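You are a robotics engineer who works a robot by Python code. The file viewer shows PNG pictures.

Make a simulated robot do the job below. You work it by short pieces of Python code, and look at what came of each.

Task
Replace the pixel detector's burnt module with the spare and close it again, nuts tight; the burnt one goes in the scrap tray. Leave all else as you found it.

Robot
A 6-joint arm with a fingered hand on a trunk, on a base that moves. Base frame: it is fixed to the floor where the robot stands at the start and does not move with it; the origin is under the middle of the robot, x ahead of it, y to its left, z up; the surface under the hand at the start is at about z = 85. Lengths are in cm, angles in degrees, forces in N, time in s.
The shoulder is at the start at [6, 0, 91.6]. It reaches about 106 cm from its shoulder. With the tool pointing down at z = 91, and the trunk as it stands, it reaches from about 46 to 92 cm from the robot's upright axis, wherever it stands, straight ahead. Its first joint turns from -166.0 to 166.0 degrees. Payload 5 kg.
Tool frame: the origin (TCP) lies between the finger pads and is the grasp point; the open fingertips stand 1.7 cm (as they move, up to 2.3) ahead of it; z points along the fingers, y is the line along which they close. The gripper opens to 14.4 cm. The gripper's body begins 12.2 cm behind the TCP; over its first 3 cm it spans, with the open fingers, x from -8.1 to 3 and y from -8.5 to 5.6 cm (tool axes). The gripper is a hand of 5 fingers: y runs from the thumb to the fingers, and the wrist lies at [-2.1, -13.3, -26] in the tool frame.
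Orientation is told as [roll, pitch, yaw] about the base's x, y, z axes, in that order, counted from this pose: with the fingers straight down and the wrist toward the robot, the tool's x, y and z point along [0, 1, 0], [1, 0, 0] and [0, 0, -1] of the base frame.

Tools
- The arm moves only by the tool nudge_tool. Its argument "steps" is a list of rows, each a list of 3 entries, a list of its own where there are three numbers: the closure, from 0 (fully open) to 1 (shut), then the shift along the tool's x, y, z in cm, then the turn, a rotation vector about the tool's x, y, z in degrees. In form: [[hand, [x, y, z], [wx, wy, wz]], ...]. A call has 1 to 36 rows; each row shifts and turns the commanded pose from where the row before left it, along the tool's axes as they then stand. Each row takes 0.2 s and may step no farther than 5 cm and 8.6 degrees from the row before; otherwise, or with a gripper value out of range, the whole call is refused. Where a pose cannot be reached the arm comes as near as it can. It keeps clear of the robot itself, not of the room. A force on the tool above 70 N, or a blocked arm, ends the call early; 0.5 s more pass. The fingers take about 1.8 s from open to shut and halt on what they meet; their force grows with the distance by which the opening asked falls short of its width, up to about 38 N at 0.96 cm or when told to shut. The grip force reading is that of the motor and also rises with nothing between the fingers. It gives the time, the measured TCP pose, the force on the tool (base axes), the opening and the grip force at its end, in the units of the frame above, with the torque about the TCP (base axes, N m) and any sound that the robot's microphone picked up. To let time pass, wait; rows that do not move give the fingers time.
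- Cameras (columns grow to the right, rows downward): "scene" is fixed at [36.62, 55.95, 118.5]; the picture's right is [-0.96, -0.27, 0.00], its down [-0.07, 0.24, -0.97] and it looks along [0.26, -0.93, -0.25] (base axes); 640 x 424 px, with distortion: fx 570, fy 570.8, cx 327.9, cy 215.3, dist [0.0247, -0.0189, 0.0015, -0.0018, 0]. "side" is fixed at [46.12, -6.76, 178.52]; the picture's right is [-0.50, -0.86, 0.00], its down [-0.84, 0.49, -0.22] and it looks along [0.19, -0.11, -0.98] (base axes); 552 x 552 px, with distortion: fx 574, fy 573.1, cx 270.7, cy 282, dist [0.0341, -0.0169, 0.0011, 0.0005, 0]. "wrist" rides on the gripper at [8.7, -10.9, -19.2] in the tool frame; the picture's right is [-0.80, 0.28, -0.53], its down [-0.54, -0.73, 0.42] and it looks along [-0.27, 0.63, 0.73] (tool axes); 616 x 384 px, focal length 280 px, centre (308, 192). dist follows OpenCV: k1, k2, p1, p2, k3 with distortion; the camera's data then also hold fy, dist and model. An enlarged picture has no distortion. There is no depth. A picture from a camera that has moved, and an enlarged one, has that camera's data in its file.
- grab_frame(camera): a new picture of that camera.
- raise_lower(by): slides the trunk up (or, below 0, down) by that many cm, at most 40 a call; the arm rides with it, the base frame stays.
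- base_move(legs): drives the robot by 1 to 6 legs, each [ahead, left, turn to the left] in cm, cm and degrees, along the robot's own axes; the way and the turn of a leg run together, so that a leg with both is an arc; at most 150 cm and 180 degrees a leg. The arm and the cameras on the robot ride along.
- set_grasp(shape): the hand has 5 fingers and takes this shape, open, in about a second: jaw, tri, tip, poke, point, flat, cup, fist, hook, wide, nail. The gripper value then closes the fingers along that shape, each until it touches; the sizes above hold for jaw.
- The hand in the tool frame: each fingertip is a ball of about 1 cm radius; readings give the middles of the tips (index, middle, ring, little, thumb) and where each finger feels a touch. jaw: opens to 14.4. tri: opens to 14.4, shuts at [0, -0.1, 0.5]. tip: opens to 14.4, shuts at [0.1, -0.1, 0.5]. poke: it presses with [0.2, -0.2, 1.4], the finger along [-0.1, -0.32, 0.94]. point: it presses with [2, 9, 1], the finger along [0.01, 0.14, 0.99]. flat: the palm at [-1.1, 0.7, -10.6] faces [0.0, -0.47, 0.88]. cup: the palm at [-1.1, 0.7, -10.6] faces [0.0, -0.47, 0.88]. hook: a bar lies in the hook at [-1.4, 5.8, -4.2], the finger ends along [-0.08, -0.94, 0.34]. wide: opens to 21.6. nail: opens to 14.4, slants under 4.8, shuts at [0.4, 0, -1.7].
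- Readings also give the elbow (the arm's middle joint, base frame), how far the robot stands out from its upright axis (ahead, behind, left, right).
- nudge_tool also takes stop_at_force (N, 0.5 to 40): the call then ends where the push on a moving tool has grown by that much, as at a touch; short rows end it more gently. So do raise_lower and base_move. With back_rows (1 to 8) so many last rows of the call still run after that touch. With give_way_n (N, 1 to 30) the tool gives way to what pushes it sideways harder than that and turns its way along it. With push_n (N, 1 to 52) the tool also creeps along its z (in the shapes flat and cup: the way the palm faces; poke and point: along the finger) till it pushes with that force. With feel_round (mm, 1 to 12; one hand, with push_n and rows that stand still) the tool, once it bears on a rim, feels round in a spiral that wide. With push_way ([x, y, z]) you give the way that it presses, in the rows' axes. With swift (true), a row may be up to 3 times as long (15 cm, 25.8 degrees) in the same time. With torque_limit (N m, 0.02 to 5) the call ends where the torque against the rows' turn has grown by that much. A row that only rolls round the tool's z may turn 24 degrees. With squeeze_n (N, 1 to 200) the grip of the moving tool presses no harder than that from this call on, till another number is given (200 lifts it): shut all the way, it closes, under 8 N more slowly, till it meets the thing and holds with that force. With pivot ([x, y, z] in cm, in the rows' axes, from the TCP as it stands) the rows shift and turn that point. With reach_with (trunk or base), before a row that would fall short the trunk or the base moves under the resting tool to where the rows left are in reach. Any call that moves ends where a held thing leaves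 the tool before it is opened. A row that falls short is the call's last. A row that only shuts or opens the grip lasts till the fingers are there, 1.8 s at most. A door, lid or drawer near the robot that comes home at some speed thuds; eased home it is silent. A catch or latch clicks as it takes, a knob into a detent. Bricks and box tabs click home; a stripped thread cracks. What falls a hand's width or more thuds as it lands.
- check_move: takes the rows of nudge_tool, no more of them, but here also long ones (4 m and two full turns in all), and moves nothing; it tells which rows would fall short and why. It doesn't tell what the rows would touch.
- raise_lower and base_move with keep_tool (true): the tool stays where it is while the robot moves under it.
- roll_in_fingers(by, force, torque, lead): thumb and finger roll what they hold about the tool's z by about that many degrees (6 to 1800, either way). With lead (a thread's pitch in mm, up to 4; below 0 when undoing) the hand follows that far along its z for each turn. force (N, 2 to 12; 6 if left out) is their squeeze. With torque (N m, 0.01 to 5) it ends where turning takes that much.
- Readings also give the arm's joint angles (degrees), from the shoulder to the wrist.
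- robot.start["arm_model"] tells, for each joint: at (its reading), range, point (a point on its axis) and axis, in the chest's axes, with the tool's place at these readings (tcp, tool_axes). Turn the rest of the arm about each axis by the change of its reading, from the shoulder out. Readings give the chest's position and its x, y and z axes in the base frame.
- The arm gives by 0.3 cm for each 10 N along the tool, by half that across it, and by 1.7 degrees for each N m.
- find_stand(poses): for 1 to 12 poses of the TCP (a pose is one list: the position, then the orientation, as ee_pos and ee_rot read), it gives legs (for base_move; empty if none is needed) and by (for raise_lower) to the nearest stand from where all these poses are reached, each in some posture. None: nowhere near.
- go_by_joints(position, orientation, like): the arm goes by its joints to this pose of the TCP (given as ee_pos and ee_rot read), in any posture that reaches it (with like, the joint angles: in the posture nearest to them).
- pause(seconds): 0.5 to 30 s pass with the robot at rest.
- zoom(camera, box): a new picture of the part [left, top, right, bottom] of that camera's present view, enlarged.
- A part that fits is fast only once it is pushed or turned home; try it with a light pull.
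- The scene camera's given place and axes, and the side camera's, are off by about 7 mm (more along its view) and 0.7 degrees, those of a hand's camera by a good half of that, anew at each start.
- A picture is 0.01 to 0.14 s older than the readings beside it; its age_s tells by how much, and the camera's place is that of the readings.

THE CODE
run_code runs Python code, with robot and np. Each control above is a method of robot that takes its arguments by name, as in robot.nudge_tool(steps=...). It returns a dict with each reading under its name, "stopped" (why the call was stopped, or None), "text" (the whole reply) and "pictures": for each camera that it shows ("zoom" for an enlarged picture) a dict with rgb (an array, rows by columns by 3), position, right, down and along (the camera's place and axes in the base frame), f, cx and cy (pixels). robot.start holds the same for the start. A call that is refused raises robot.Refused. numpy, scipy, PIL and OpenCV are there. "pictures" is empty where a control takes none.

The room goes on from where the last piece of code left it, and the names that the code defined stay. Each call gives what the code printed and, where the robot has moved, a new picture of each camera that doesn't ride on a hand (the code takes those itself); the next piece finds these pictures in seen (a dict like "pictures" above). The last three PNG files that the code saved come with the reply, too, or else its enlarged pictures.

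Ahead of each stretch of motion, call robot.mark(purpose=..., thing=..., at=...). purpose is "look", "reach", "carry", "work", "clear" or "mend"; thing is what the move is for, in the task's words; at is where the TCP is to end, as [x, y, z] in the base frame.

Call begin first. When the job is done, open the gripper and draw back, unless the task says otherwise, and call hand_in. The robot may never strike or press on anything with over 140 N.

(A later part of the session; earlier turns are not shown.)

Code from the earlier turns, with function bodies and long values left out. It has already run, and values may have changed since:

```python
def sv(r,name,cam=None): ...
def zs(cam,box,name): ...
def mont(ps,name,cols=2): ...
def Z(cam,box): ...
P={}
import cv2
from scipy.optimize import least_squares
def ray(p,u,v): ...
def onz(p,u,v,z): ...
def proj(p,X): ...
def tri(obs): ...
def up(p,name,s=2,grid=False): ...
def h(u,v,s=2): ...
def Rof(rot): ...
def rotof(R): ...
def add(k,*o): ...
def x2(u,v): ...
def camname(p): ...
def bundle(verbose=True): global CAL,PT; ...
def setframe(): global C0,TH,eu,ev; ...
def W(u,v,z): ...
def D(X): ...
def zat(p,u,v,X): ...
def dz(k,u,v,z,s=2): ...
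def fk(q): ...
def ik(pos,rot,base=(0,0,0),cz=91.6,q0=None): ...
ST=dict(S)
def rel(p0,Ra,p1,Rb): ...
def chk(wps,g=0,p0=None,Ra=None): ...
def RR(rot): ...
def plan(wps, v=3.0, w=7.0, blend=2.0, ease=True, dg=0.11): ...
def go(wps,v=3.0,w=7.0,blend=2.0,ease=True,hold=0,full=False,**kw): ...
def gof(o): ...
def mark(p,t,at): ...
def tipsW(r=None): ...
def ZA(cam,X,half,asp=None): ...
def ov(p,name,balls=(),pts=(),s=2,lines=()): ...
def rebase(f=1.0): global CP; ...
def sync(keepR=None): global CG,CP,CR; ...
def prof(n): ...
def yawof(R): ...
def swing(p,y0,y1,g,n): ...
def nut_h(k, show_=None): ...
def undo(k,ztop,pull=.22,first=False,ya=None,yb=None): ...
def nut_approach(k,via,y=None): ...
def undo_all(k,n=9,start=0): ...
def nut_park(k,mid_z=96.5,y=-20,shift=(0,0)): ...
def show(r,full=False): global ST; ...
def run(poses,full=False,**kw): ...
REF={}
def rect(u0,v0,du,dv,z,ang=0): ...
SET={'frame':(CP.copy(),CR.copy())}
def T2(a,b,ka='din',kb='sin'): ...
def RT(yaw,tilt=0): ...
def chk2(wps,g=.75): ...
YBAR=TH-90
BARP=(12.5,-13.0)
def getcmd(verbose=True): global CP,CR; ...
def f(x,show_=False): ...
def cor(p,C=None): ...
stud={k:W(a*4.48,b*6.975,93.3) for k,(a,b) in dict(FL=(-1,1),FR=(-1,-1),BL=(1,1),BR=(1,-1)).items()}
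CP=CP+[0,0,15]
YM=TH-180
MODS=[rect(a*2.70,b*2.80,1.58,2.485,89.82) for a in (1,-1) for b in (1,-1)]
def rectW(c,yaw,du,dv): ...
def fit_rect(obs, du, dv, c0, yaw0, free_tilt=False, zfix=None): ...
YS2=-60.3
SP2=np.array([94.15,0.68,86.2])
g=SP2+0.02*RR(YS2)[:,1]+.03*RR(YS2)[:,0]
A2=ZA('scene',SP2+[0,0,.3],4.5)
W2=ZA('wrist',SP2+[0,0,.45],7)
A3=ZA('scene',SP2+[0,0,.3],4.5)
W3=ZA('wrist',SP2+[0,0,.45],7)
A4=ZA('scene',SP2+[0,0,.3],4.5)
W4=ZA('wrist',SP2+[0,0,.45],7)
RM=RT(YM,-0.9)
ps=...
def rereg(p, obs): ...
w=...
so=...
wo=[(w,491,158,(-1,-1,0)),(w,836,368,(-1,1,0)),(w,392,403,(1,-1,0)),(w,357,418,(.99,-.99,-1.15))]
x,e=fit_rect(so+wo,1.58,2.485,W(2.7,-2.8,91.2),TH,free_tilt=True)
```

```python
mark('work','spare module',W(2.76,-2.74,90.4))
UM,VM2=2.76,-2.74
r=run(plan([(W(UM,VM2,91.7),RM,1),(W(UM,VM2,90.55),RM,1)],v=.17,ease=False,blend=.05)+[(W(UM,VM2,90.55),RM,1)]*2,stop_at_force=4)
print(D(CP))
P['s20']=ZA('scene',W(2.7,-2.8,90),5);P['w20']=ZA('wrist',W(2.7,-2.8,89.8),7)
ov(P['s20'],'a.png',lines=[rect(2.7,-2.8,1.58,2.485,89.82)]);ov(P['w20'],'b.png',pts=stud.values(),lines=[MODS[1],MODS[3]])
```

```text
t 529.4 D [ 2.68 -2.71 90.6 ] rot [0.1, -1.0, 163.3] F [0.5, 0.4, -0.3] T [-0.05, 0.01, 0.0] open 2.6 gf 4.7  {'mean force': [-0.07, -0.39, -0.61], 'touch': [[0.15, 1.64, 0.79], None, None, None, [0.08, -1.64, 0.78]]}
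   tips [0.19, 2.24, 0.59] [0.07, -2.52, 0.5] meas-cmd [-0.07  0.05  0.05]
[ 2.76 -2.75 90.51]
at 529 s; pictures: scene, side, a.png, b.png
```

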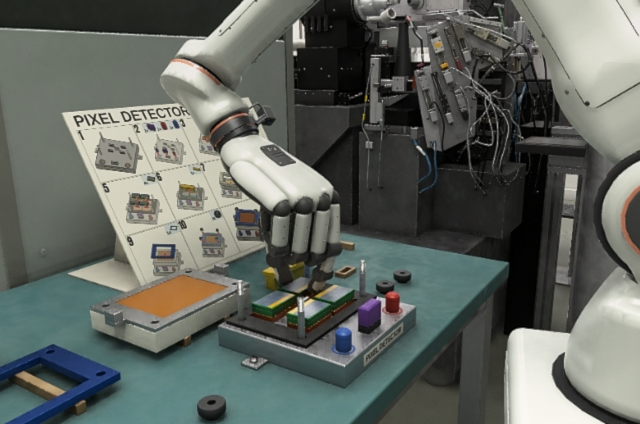

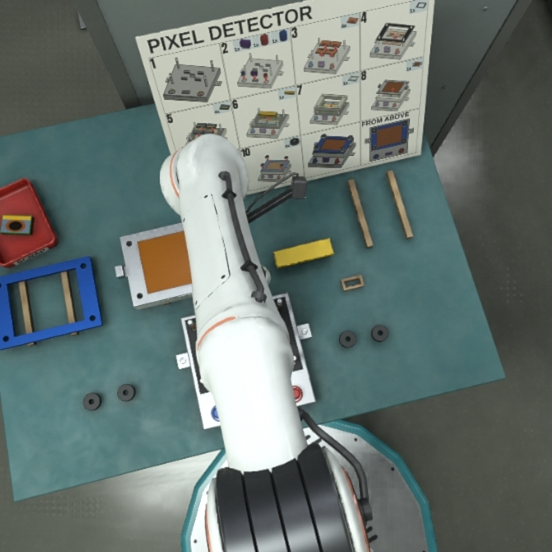

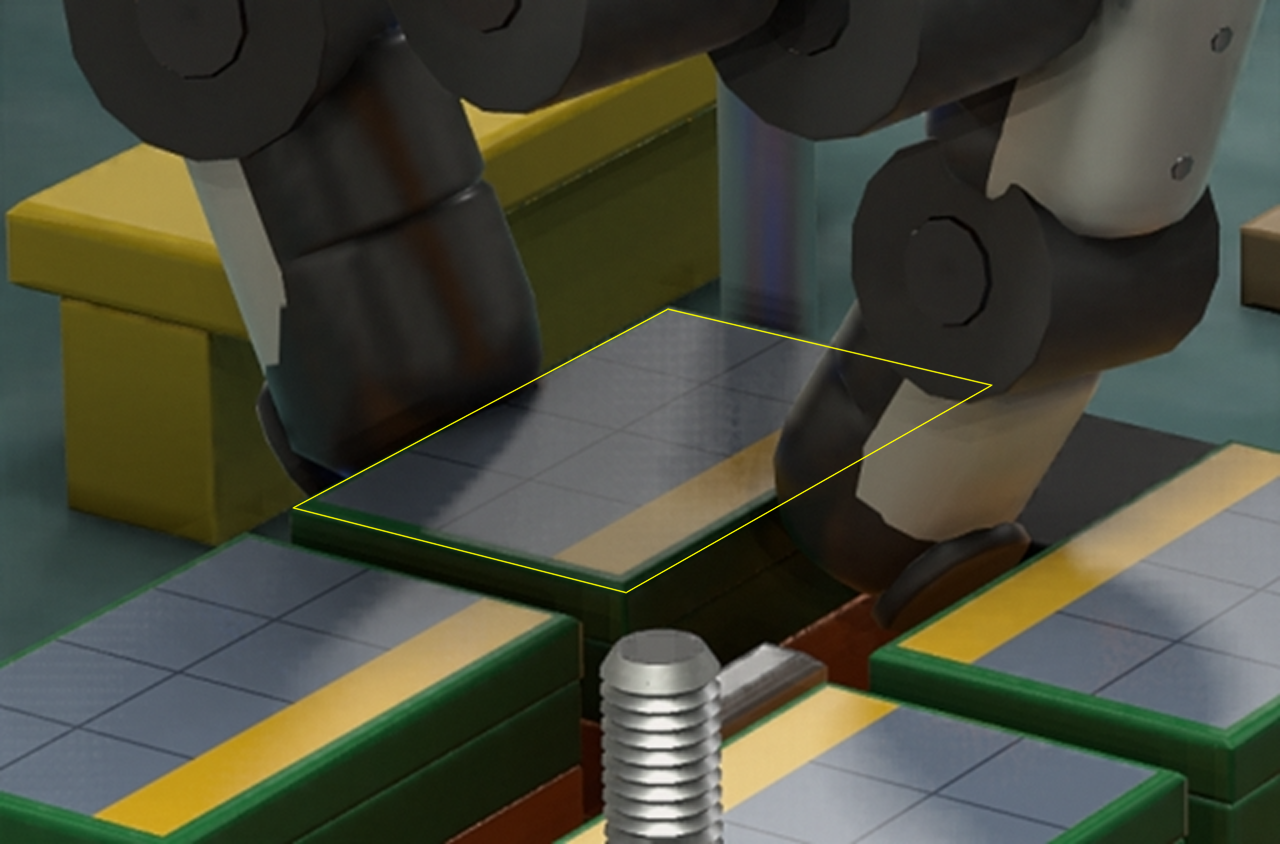

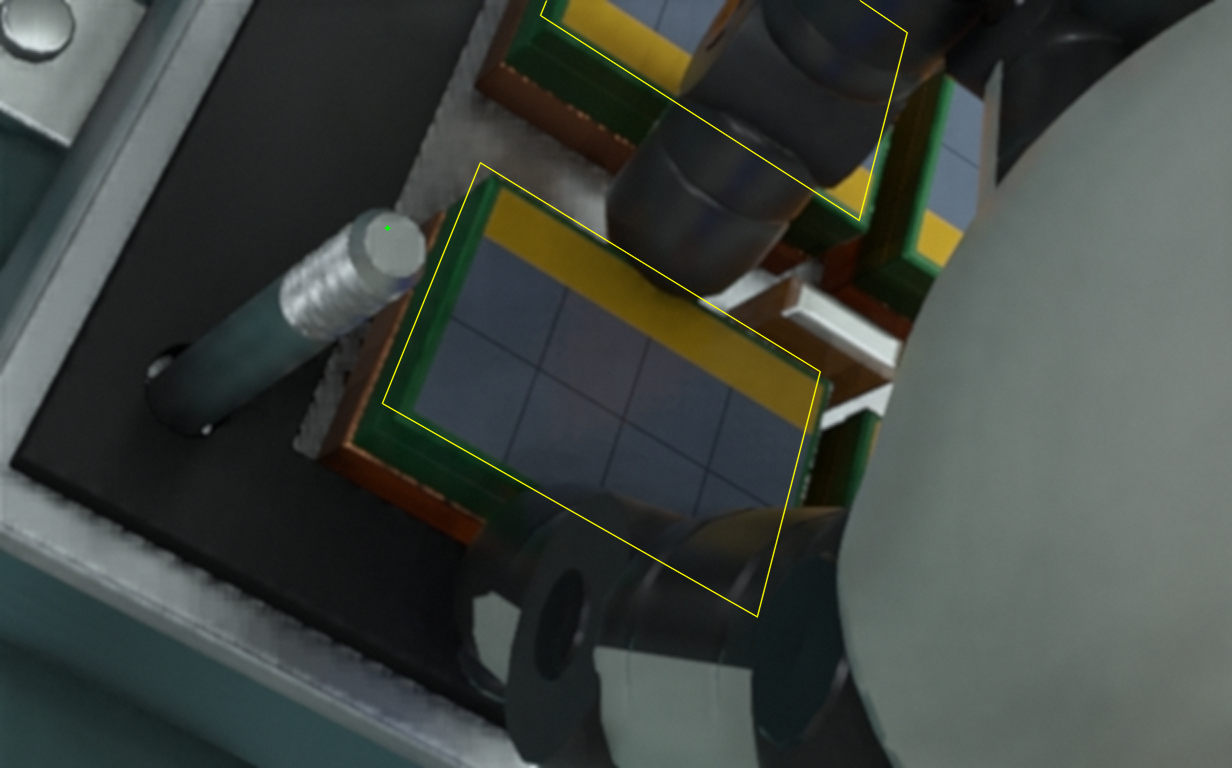

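```python
r=run(plan([(W(UM,VM2,90.1),RM,1)],v=.14,ease=False)+[(W(UM,VM2,90.1),RM,1)]*3)
P['s21']=ZA('scene',W(2.7,-2.8,90),5)
ov(P['s21'],'a.png',lines=[rect(2.7,-2.8,1.58,2.485,89.82)])
```

```text
t 530.7 D [ 2.75 -2.76 90.3 ] rot [0.1, -1.0, 163.3] F [-1.7, -0.6, 6.5] T [0.0, 0.04, -0.01] open 2.66 gf 5.1  {'mean force': [-1.04, -0.01, 6.03], 'touch': [[0.05, 1.57, 0.6], None, None, None, [0.11, -1.66, 0.59]]}
   tips [0.01, 2.33, 0.66] [0.18, -2.55, 0.39] meas-cmd [-0.01 -0.02  0.2 ]
at 531 s; pictures: scene, side, a.png
```

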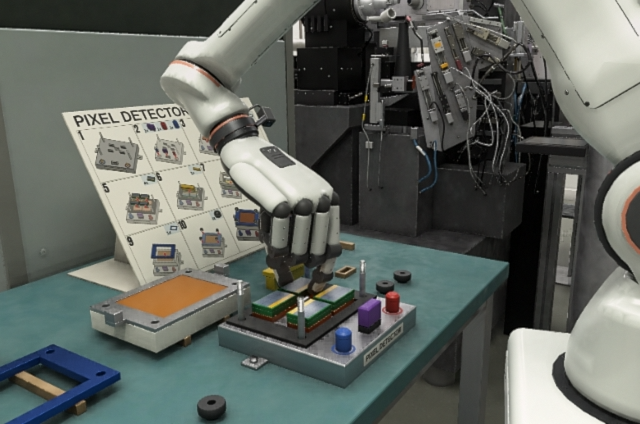

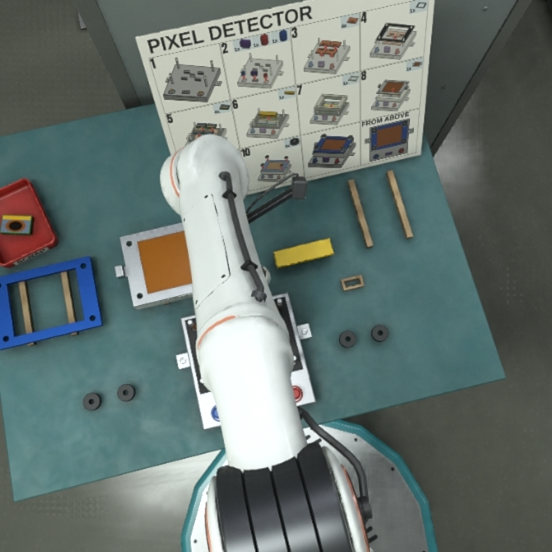

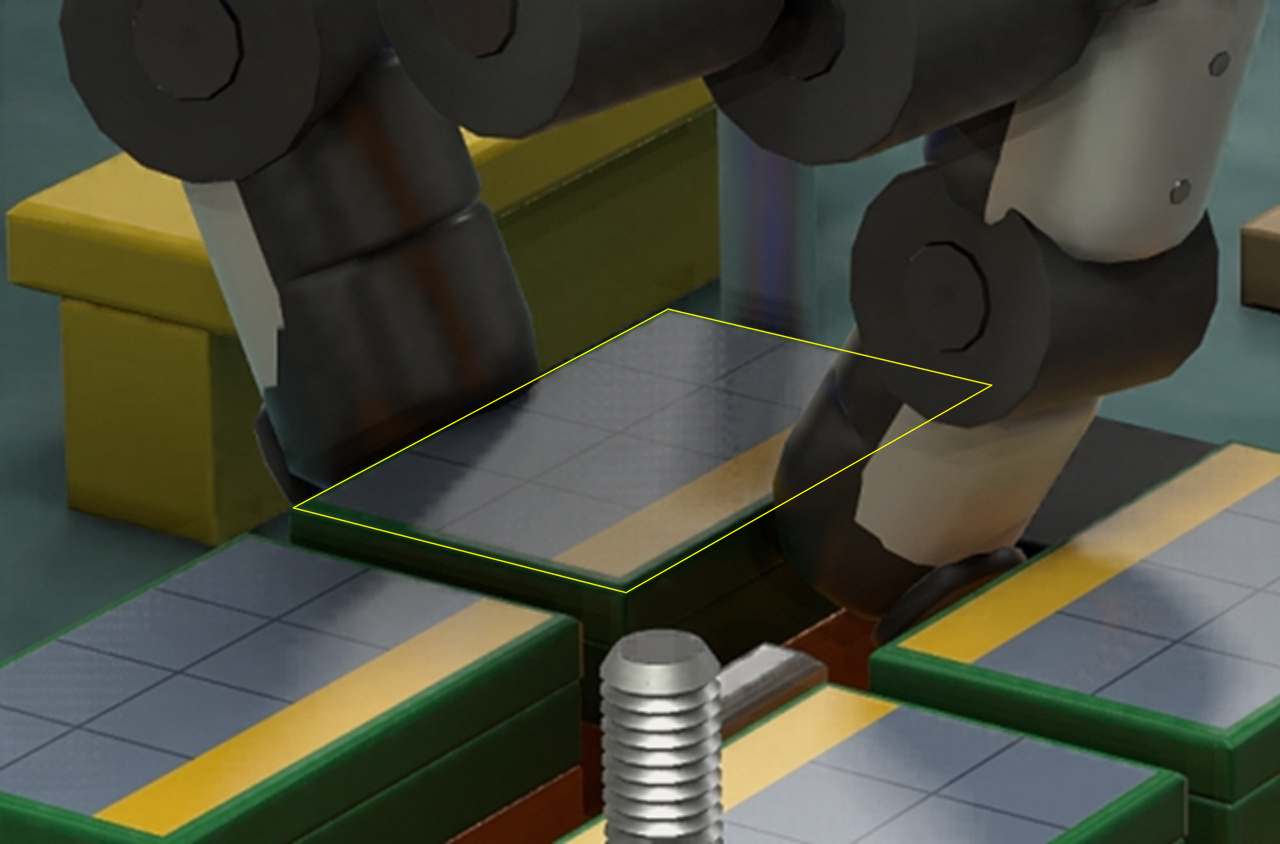

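```python
a=REF['mod_on_s'];b=P['s21'];print(a['f'],b['f'],a['cx'],b['cx'],a['cy'],b['cy'])
def crop(p,box,s=5,gain=1.8): return np.clip(cv2.resize(p['rgb'][box[1]:box[3],box[0]:box[2]],None,fx=s,fy=s,interpolation=cv2.INTER_CUBIC).astype(float)*gain,0,255).astype(np.uint8)
mont([crop(a,(270,265,370,375)),crop(b,(270,265,370,375)),crop(a,(130,230,230,310)),crop(b,(130,230,230,310))],'a.png')
for nm,(x0,y0,x1,y1) in dict(corner=(285,275,335,312),left=(140,245,175,270),ref=(60,330,200,400)).items():
    A=cv2.cvtColor(a['rgb'][y0:y1,x0:x1],cv2.COLOR_RGB2GRAY).astype(np.float32);B=cv2.cvtColor(b['rgb'][y0:y1,x0:x1],cv2.COLOR_RGB2GRAY).astype(np.float32)
    M=np.eye(2,3,dtype=np.float32)
    try: print(nm,cv2.findTransformECC(A,B,M,cv2.MOTION_TRANSLATION)[1][:,2]/64,'cm')
    except Exception as e: print(nm,'fail')
```

```text
4867.6 4867.6 561.7 561.7 -369.5 -369.5
corner [-0.09  0.06] cm
left [0.03 0.03] cm
ref [ 0.01 -0.  ] cm
at 531 s; pictures: a.png
```

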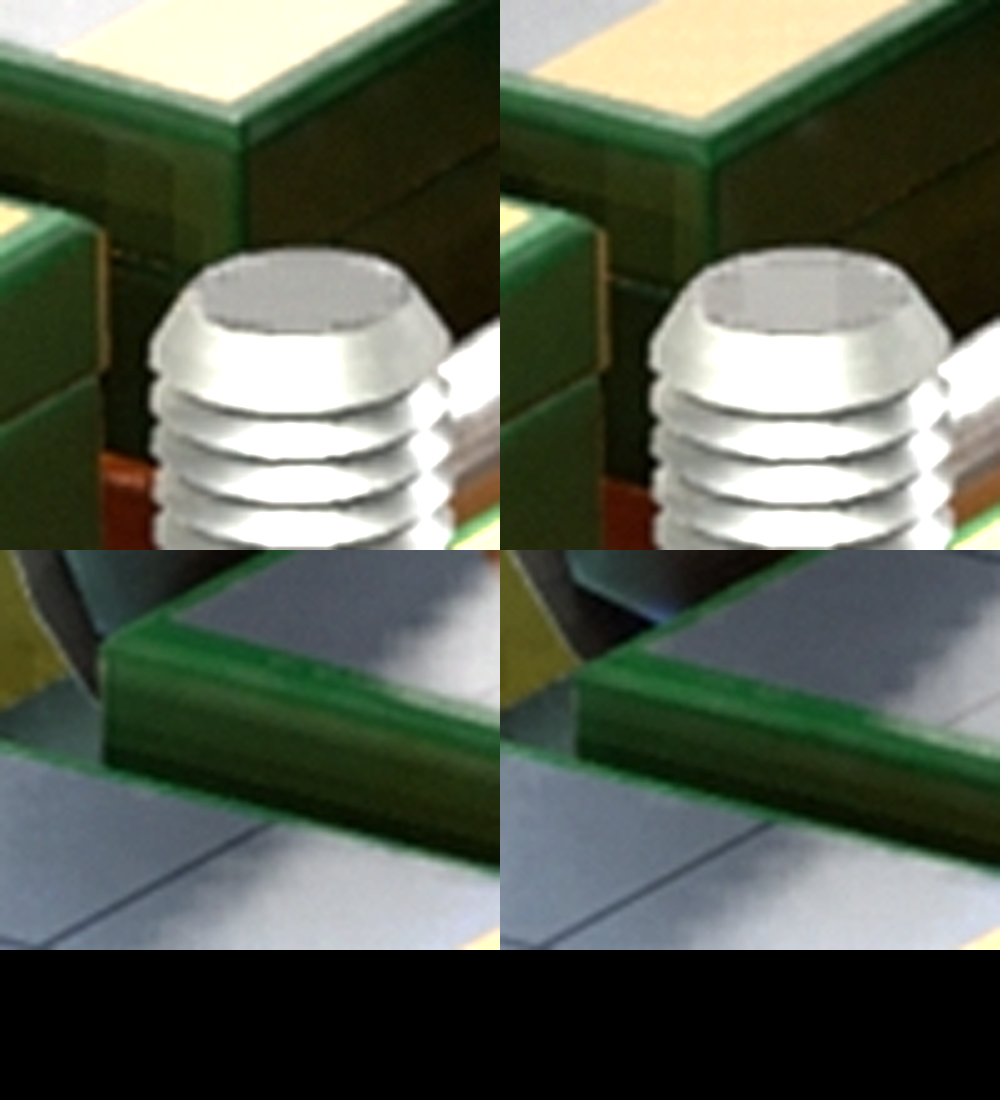

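```python
mark('clear','spare module',W(2.95,VM2,96))
run([(W(UM+.05,VM2,90.3),RM,gof(3.15)),(W(UM+.12,VM2,90.33),RM,gof(3.3)),(W(UM+.18,VM2,90.35),RM,gof(3.55)),(W(UM+.18,VM2,90.35),RM,gof(3.55)),(W(UM+.18,VM2,90.35),RM,gof(3.55))])
if not ST.get('touch') or all(x is None for x in ST['touch']):
    go([(W(2.95,VM2,92),RM,gof(3.55))],v=.6,ease=False)
    mark('reach','yellow bar',SET['bar'][0])
    pbar=SET['bar'][0]
    go([(W(3.2,-3,97.5),RT(YM+5,-.5),gof(4)),(np.r_[pbar[:2]+[-1,1],97],YBAR-15,gof(10.5)),(np.r_[pbar[:2],93],YBAR,gof(10.8))],v=2.6,w=8,hold=1)
P['sin4']=ZA('scene',W(0,0,89.5),8.5)
mont([P['sin2'],P['sin4']],'a.png',cols=1)
print(P['sin2']['cx'],P['sin4']['cx'])
P['w22']=ZA('wrist',W(*BARP,87.9),12);ov(P['w22'],'b.png',tipsW()[[0,4]],lines=[rect(BARP[0]-.08,BARP[1]-.06,1.37,4.78,87.86)])
P['s22']=ZA('scene',W(*BARP,87.5),7);ov(P['s22'],'c.png',lines=[rect(BARP[0]-.08,BARP[1]-.06,1.37,4.78,87.86)])
```

```text
t 532.8 D [ 2.94 -2.83 90.42] rot [0.1, -1.0, 163.3] F [0.1, -0.5, 0.1] T [0.02, -0.01, -0.01] open 3.4 gf 0.1  {'mean force': [-0.27, 0.26, 0.19]}
   tips [0.18, 2.79, 0.66] [-0.01, -2.92, 0.58] meas-cmd [-0.03 -0.09  0.07]
t 533.9 D [ 3.01 -2.83 91.98] rot [0.0, -0.9, 163.3] F [0.2, -0.2, 0.4] T [0.04, -0.03, 0.02] open 3.4 gf 0.1  {}
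   tips [0.18, 2.79, 0.66] [-0.01, -2.92, 0.58] meas-cmd [ 0.03 -0.1  -0.02]
t 537.2 D [ 12.3  -13.09  93.06] rot [-0.3, 0.2, -106.7] F [-1.5, 0.0, 0.0] T [0.01, 0.0, 0.0] open 11.07 gf 0.1  {}
   tips [0.03, 6.39, 0.61] [0.06, -6.5, 0.51] meas-cmd [-0.08 -0.04  0.06]
431.0 431.0
at 537 s; pictures: scene, side, a.png, b.png, c.png
```

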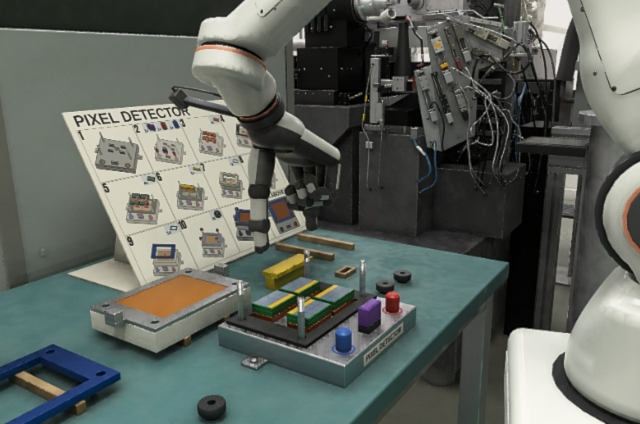

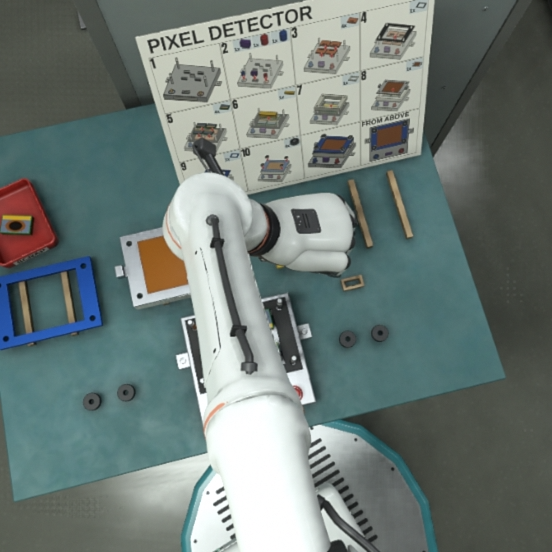

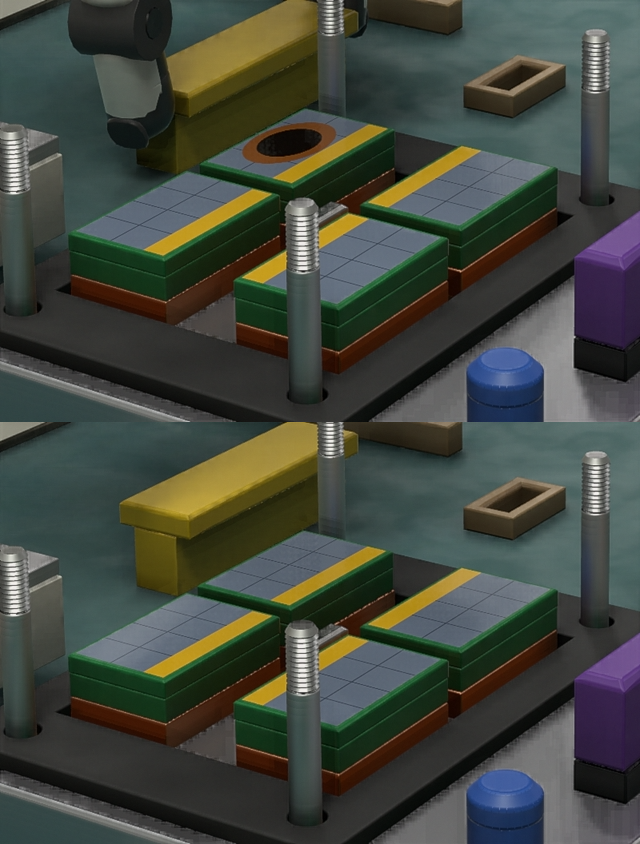

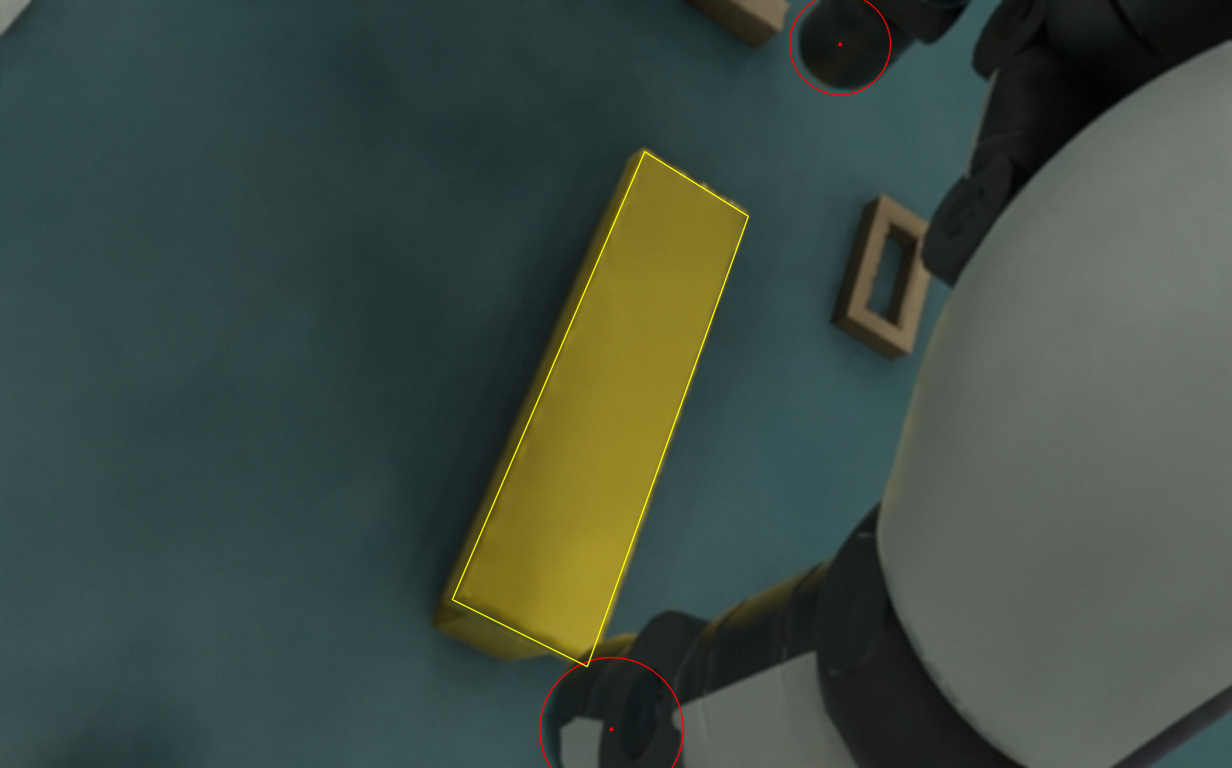

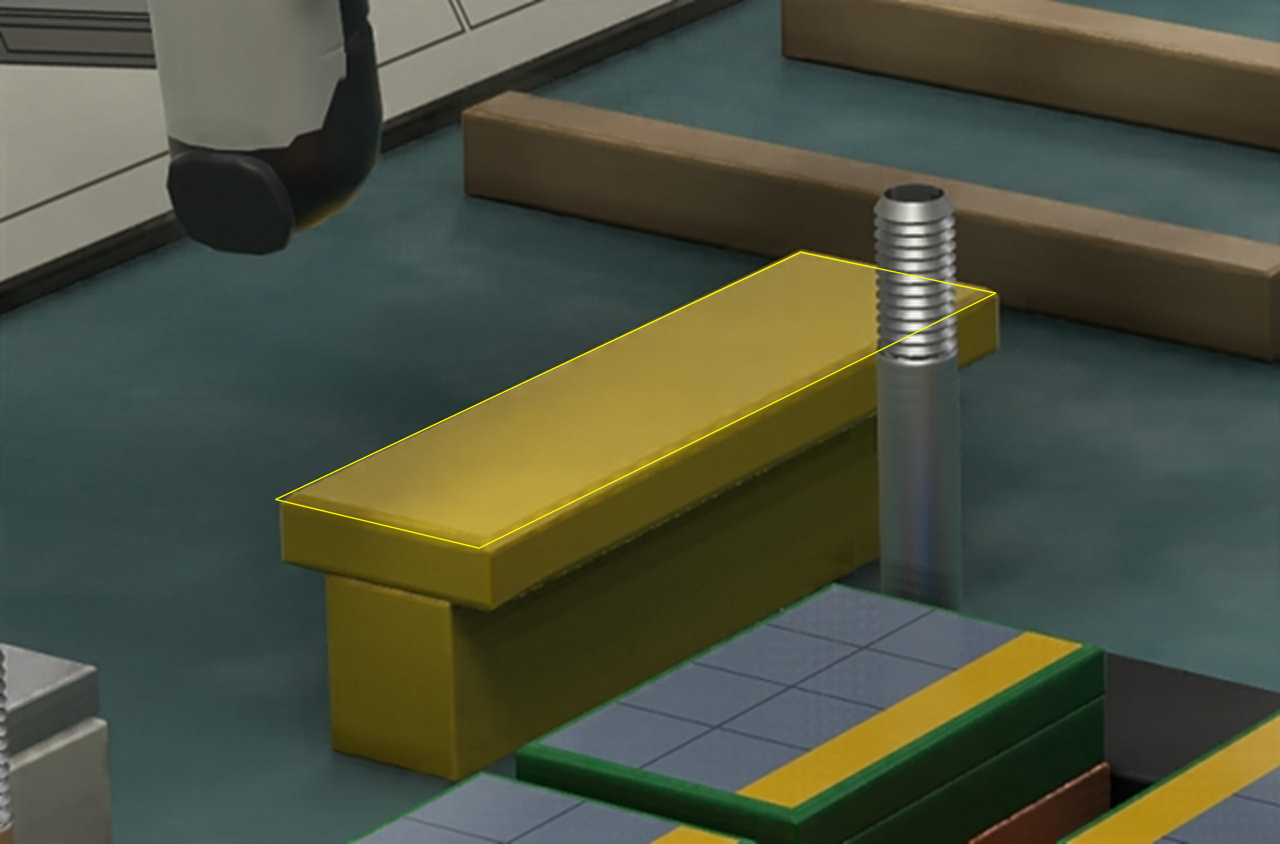

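```python
pb=W(12.40,-13.06,87.92)
go([(pb+[0,0,1.3],YBAR,gof(10.8))],v=1.5,ease=False)
r=go([(pb,YBAR,gof(10.8))],v=.45,ease=False,stop_at_force=3)
assert not r['stopped']
r=run([(pb,RR(YBAR),1.0)]*4,squeeze_n=16)
assert r['grip_force']>12
mark('carry','yellow bar',W(0,-.03,90.75))
go([(pb+[0,0,5],YBAR,1),(W(11.5,-12,97.6),YBAR,1),(W(.6,-.6,97.6),YBAR,1),(W(0,-.03,95),YBAR,1),(W(0,-.03,92.6),YBAR,1)],v=2.2,blend=2,hold=2)
P['s23']=ZA('scene',W(0,0,91),8);P['w23']=ZA('wrist',W(0,0,91.5),12)
ov(P['s23'],'a.png',lines=[rect(0,0,1.37,4.78,92.53)]);ov(P['w23'],'b.png',pts=stud.values(),lines=[rect(0,0,1.37,4.78,92.53),MODS[0],MODS[1]])
```

```text
t 538.2 D [ 12.35 -13.14  89.32] rot [-0.1, 0.1, -106.9] F [-0.1, -0.6, 0.1] T [0.03, -0.05, -0.01] open 11.06 gf 0.0  {}
   tips [0.03, 6.39, 0.61] [0.06, -6.5, 0.51] meas-cmd [-0.07 -0.07  0.1 ]
t 539.3 D [ 12.53 -13.02  87.89] rot [-0.1, 0.1, -106.9] F [-0.5, -0.6, 0.3] T [0.02, -0.04, 0.0] open 11.06 gf 0.1  {}
   tips [0.03, 6.39, 0.61] [0.06, -6.5, 0.51] meas-cmd [ 0.14  0.   -0.03]
t 540.5 D [ 12.53 -13.03  87.9 ] rot [0.0, 0.1, -106.9] F [-0.3, -0.9, 1.0] T [0.0, 0.01, -0.01] open 9.55 gf 16.0  {'mean force': [0.19, -0.17, -0.32], 'touch': [[0.06, 4.7, 0.58], None, None, None, [-0.02, -4.91, 0.37]]}
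   tips [-0.05, 5.45, 0.61] [-0.06, -5.9, 0.54] meas-cmd [ 0.14 -0.01 -0.02]
t 544.9 D [-0.03 -0.1  92.44] rot [0.0, 0.1, -106.9] F [-0.3, -0.6, -0.8] T [-0.01, 0.01, 0.01] open 9.0 gf 15.2  {'mean force': [0.24, 0.01, -0.66], 'touch': [[0.14, 4.69, 0.58], None, None, None, [0.14, -4.99, 0.39]]}
   tips [0.15, 5.33, 0.61] [0.09, -5.84, 0.39] meas-cmd [-0.05 -0.06 -0.16]
at 545 s; pictures: scene, side, a.png, b.png
```

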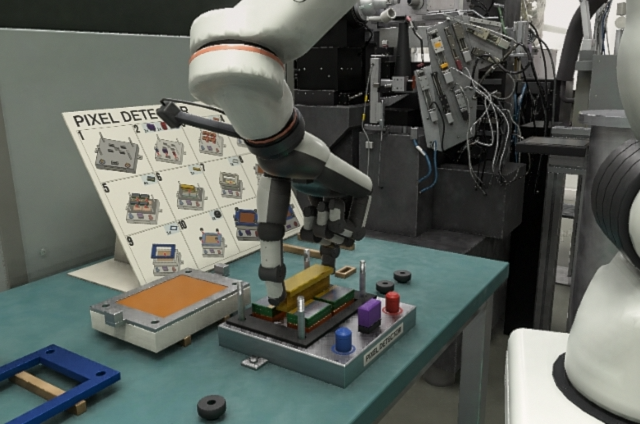

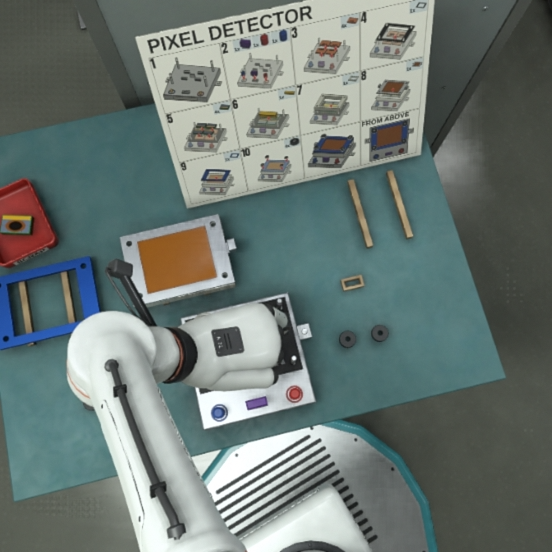

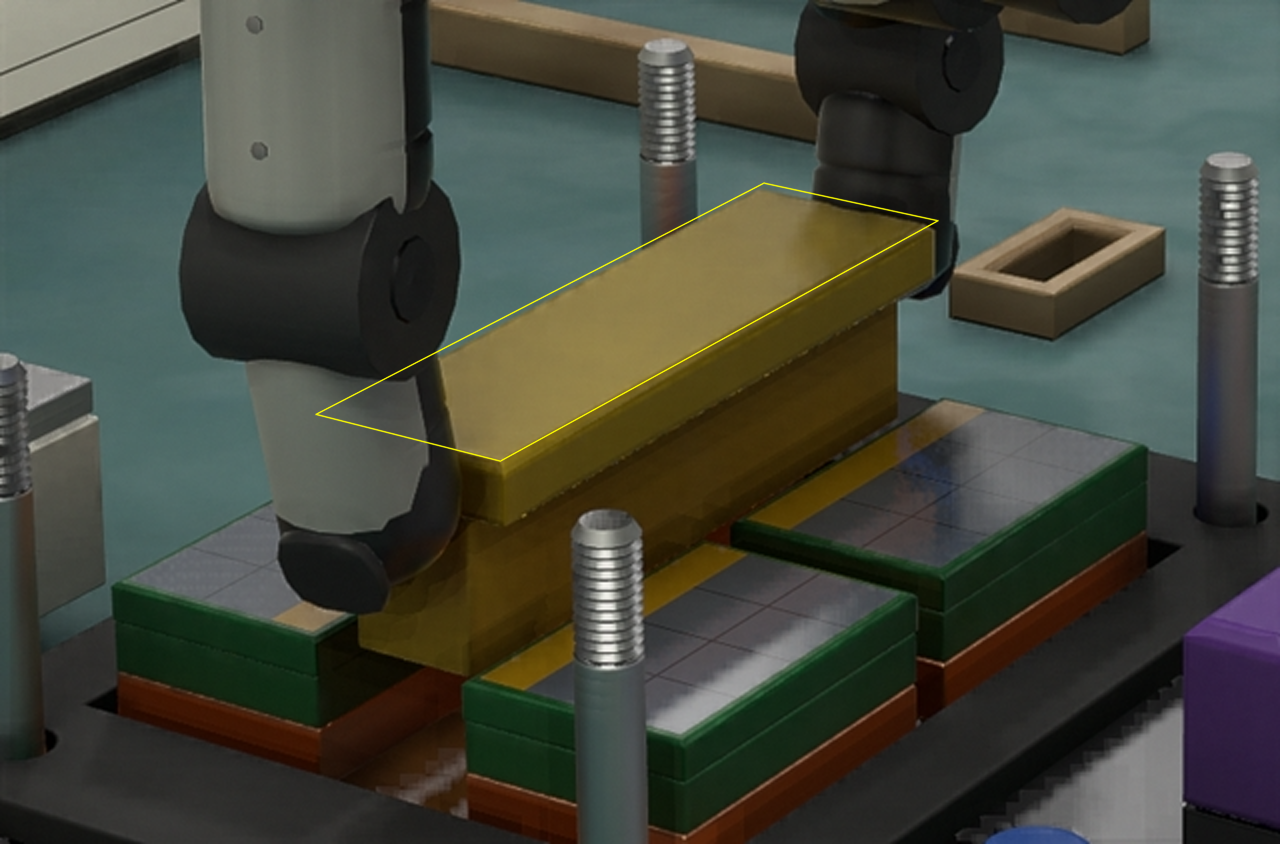

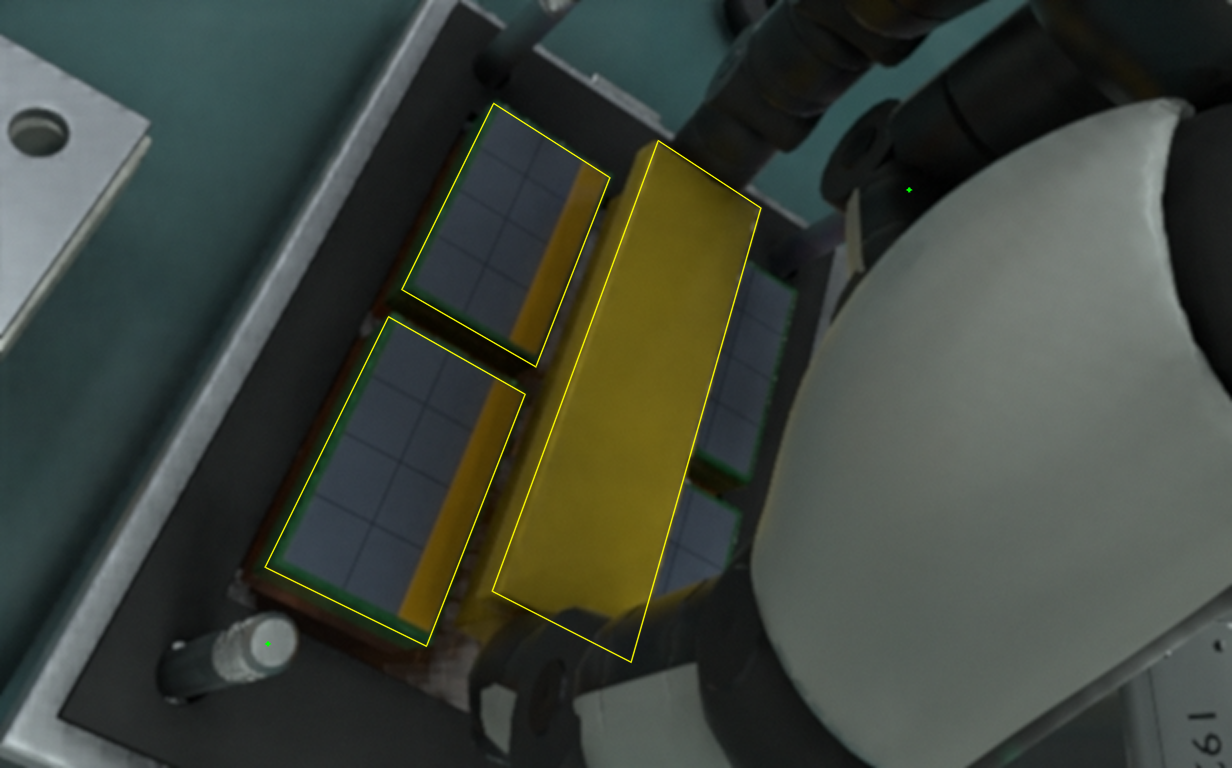

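```python
mark('work','yellow bar',W(-.03,-.03,90.6))
r=run(plan([(W(-.03,-.03,92.2),YBAR,1),(W(-.03,-.03,90.55),YBAR,1)],v=.2,ease=False,blend=.05)+[(W(-.03,-.03,90.55),RR(YBAR),1)]*3,stop_at_force=12)
P['s24']=ZA('scene',W(0,0,90),8)
ov(P['s24'],'a.png',lines=[rect(0,0,1.37,4.78,90.68)])
```

```text
t 547.9 D [-0.09  0.02 90.81] rot [0.0, 0.0, -106.9] F [-1.7, -1.8, 3.9] T [-0.02, 0.02, -0.01] open 8.97 gf 16.1  {'mean force': [-2.13, -1.56, 2.94], 'touch': [[0.07, 4.63, 0.59], None, None, None, [-0.03, -4.89, 0.42]]}
   tips [0.07, 5.33, 0.59] [0.02, -5.73, 0.43] meas-cmd [-0.04  0.06  0.26]
at 548 s; pictures: scene, side, a.png
```

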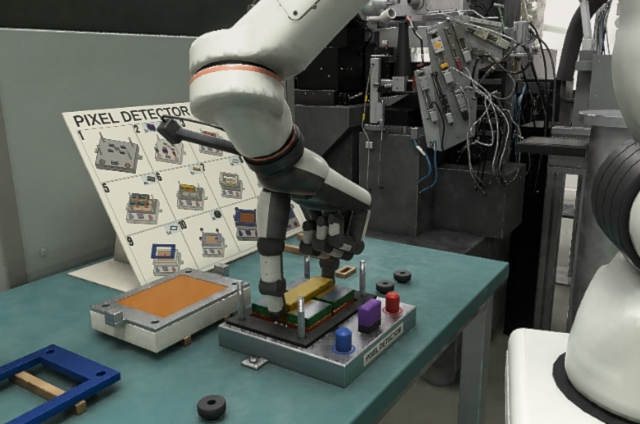

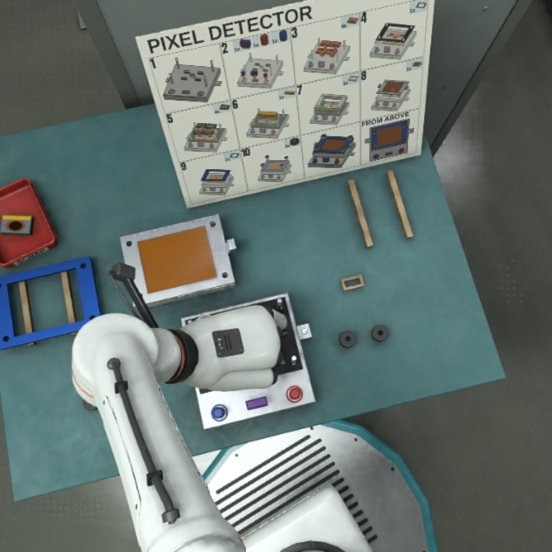

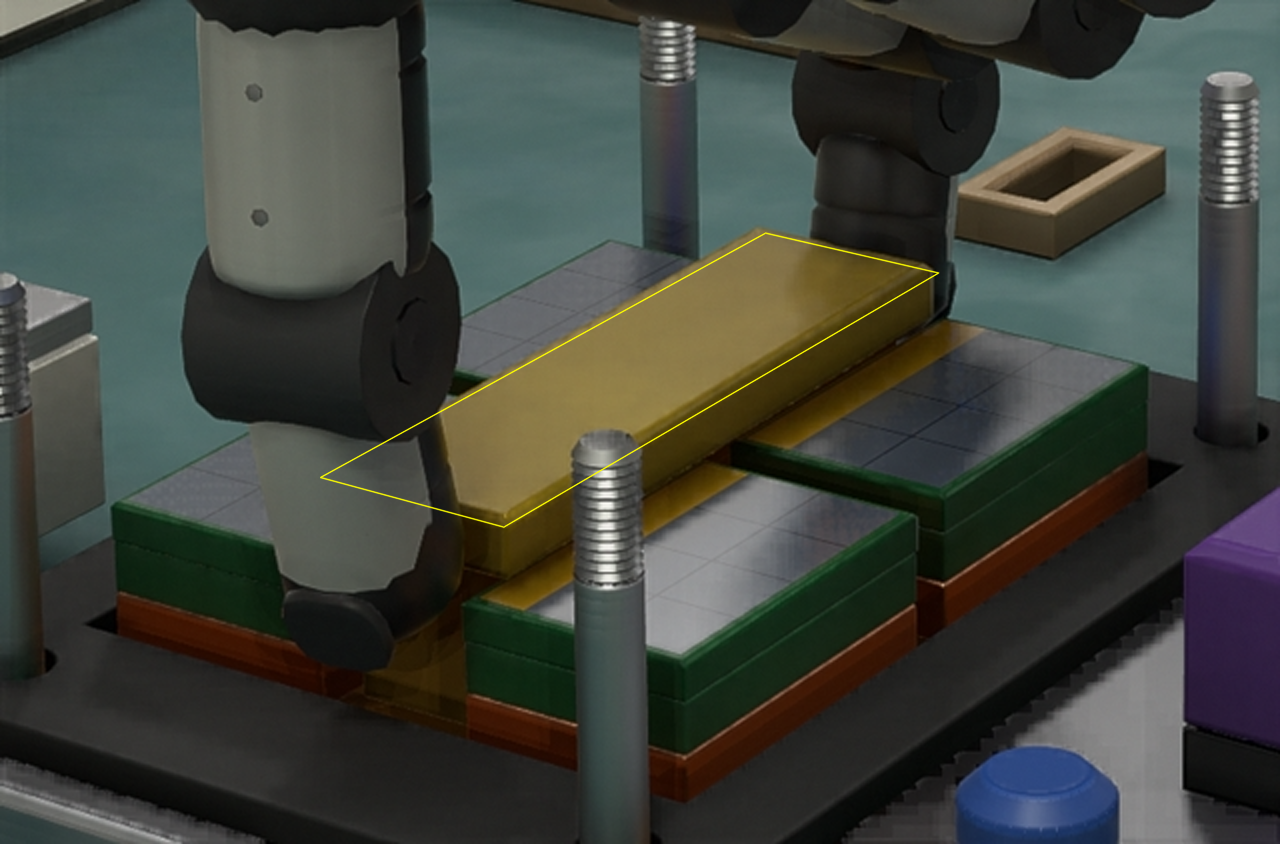

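```python
r=run(plan([(W(-.08,-.08,90.2),YBAR,1)],v=.12,ease=False)+[(W(-.08,-.08,90.2),RR(YBAR),1)]*3,stop_at_force=14)
P['s24']=ZA('scene',W(0,0,90),8)
ov(P['s24'],'a.png',lines=[rect(0,0,1.37,4.78,90.68)])
```

```text
t 549.6 D [-0.15 -0.07 90.62] rot [0.2, 0.2, -106.9] F [-0.7, -0.5, 9.7] T [-0.01, -0.03, 0.03] open 8.94 gf 16.4  {'mean force': [-0.89, -1.01, 8.98], 'touch': [[0.0, 4.71, 0.57], None, None, None, [0.03, -4.98, 0.38]], 'heard': 'snap'}
   tips [0.07, 5.43, 0.6] [0.02, -5.73, 0.43] meas-cmd [-0.06  0.02  0.42]
at 550 s; pictures: scene, side, a.png
```

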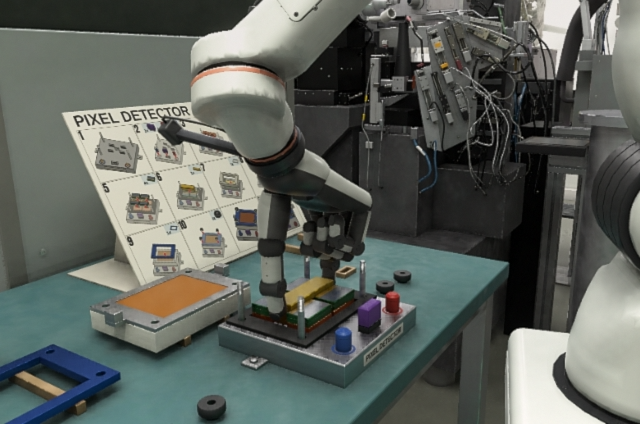

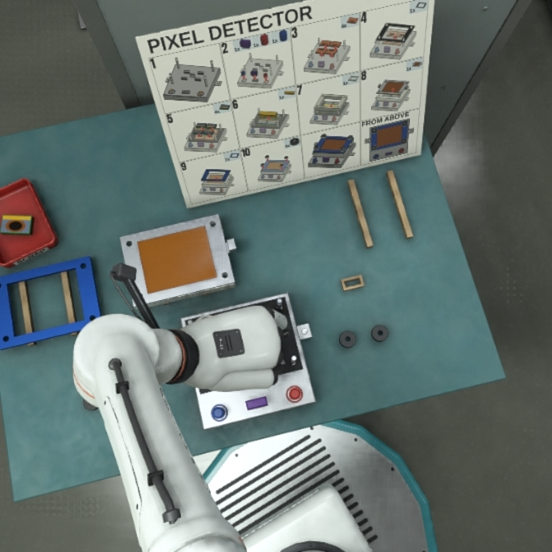

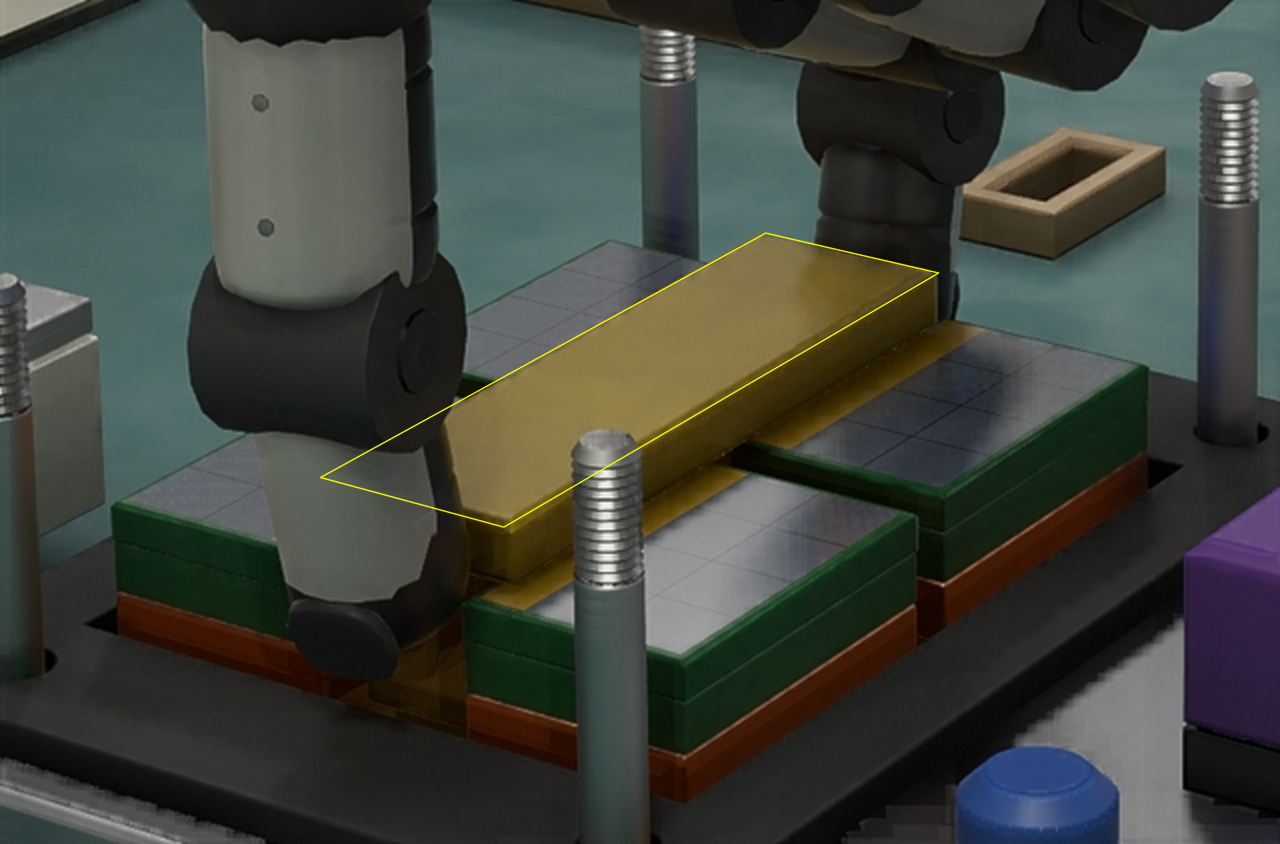

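```python
r=run([(W(-.08,-.08,z),RR(YBAR),1) for z in (90.45,90.68,90.82,90.82,90.82,90.82)])
ov(ZA('scene',W(0,0,90),8),'a.png',lines=[rect(0,0,1.37,4.78,90.68)])
```

```text
t 550.9 D [-0.16 -0.06 90.65] rot [0.0, 0.1, -106.6] F [0.8, -0.5, -3.6] T [-0.05, -0.01, 0.16] open 8.93 gf 16.2  {'mean force': [0.85, -0.31, -3.58], 'touch': [[0.02, 4.69, 0.6], None, None, None, [0.1, -4.92, 0.45]]}
   tips [0.07, 5.43, 0.6] [0.1, -5.68, 0.41] meas-cmd [-0.07  0.04 -0.17]
at 551 s; pictures: scene, side, a.png
```

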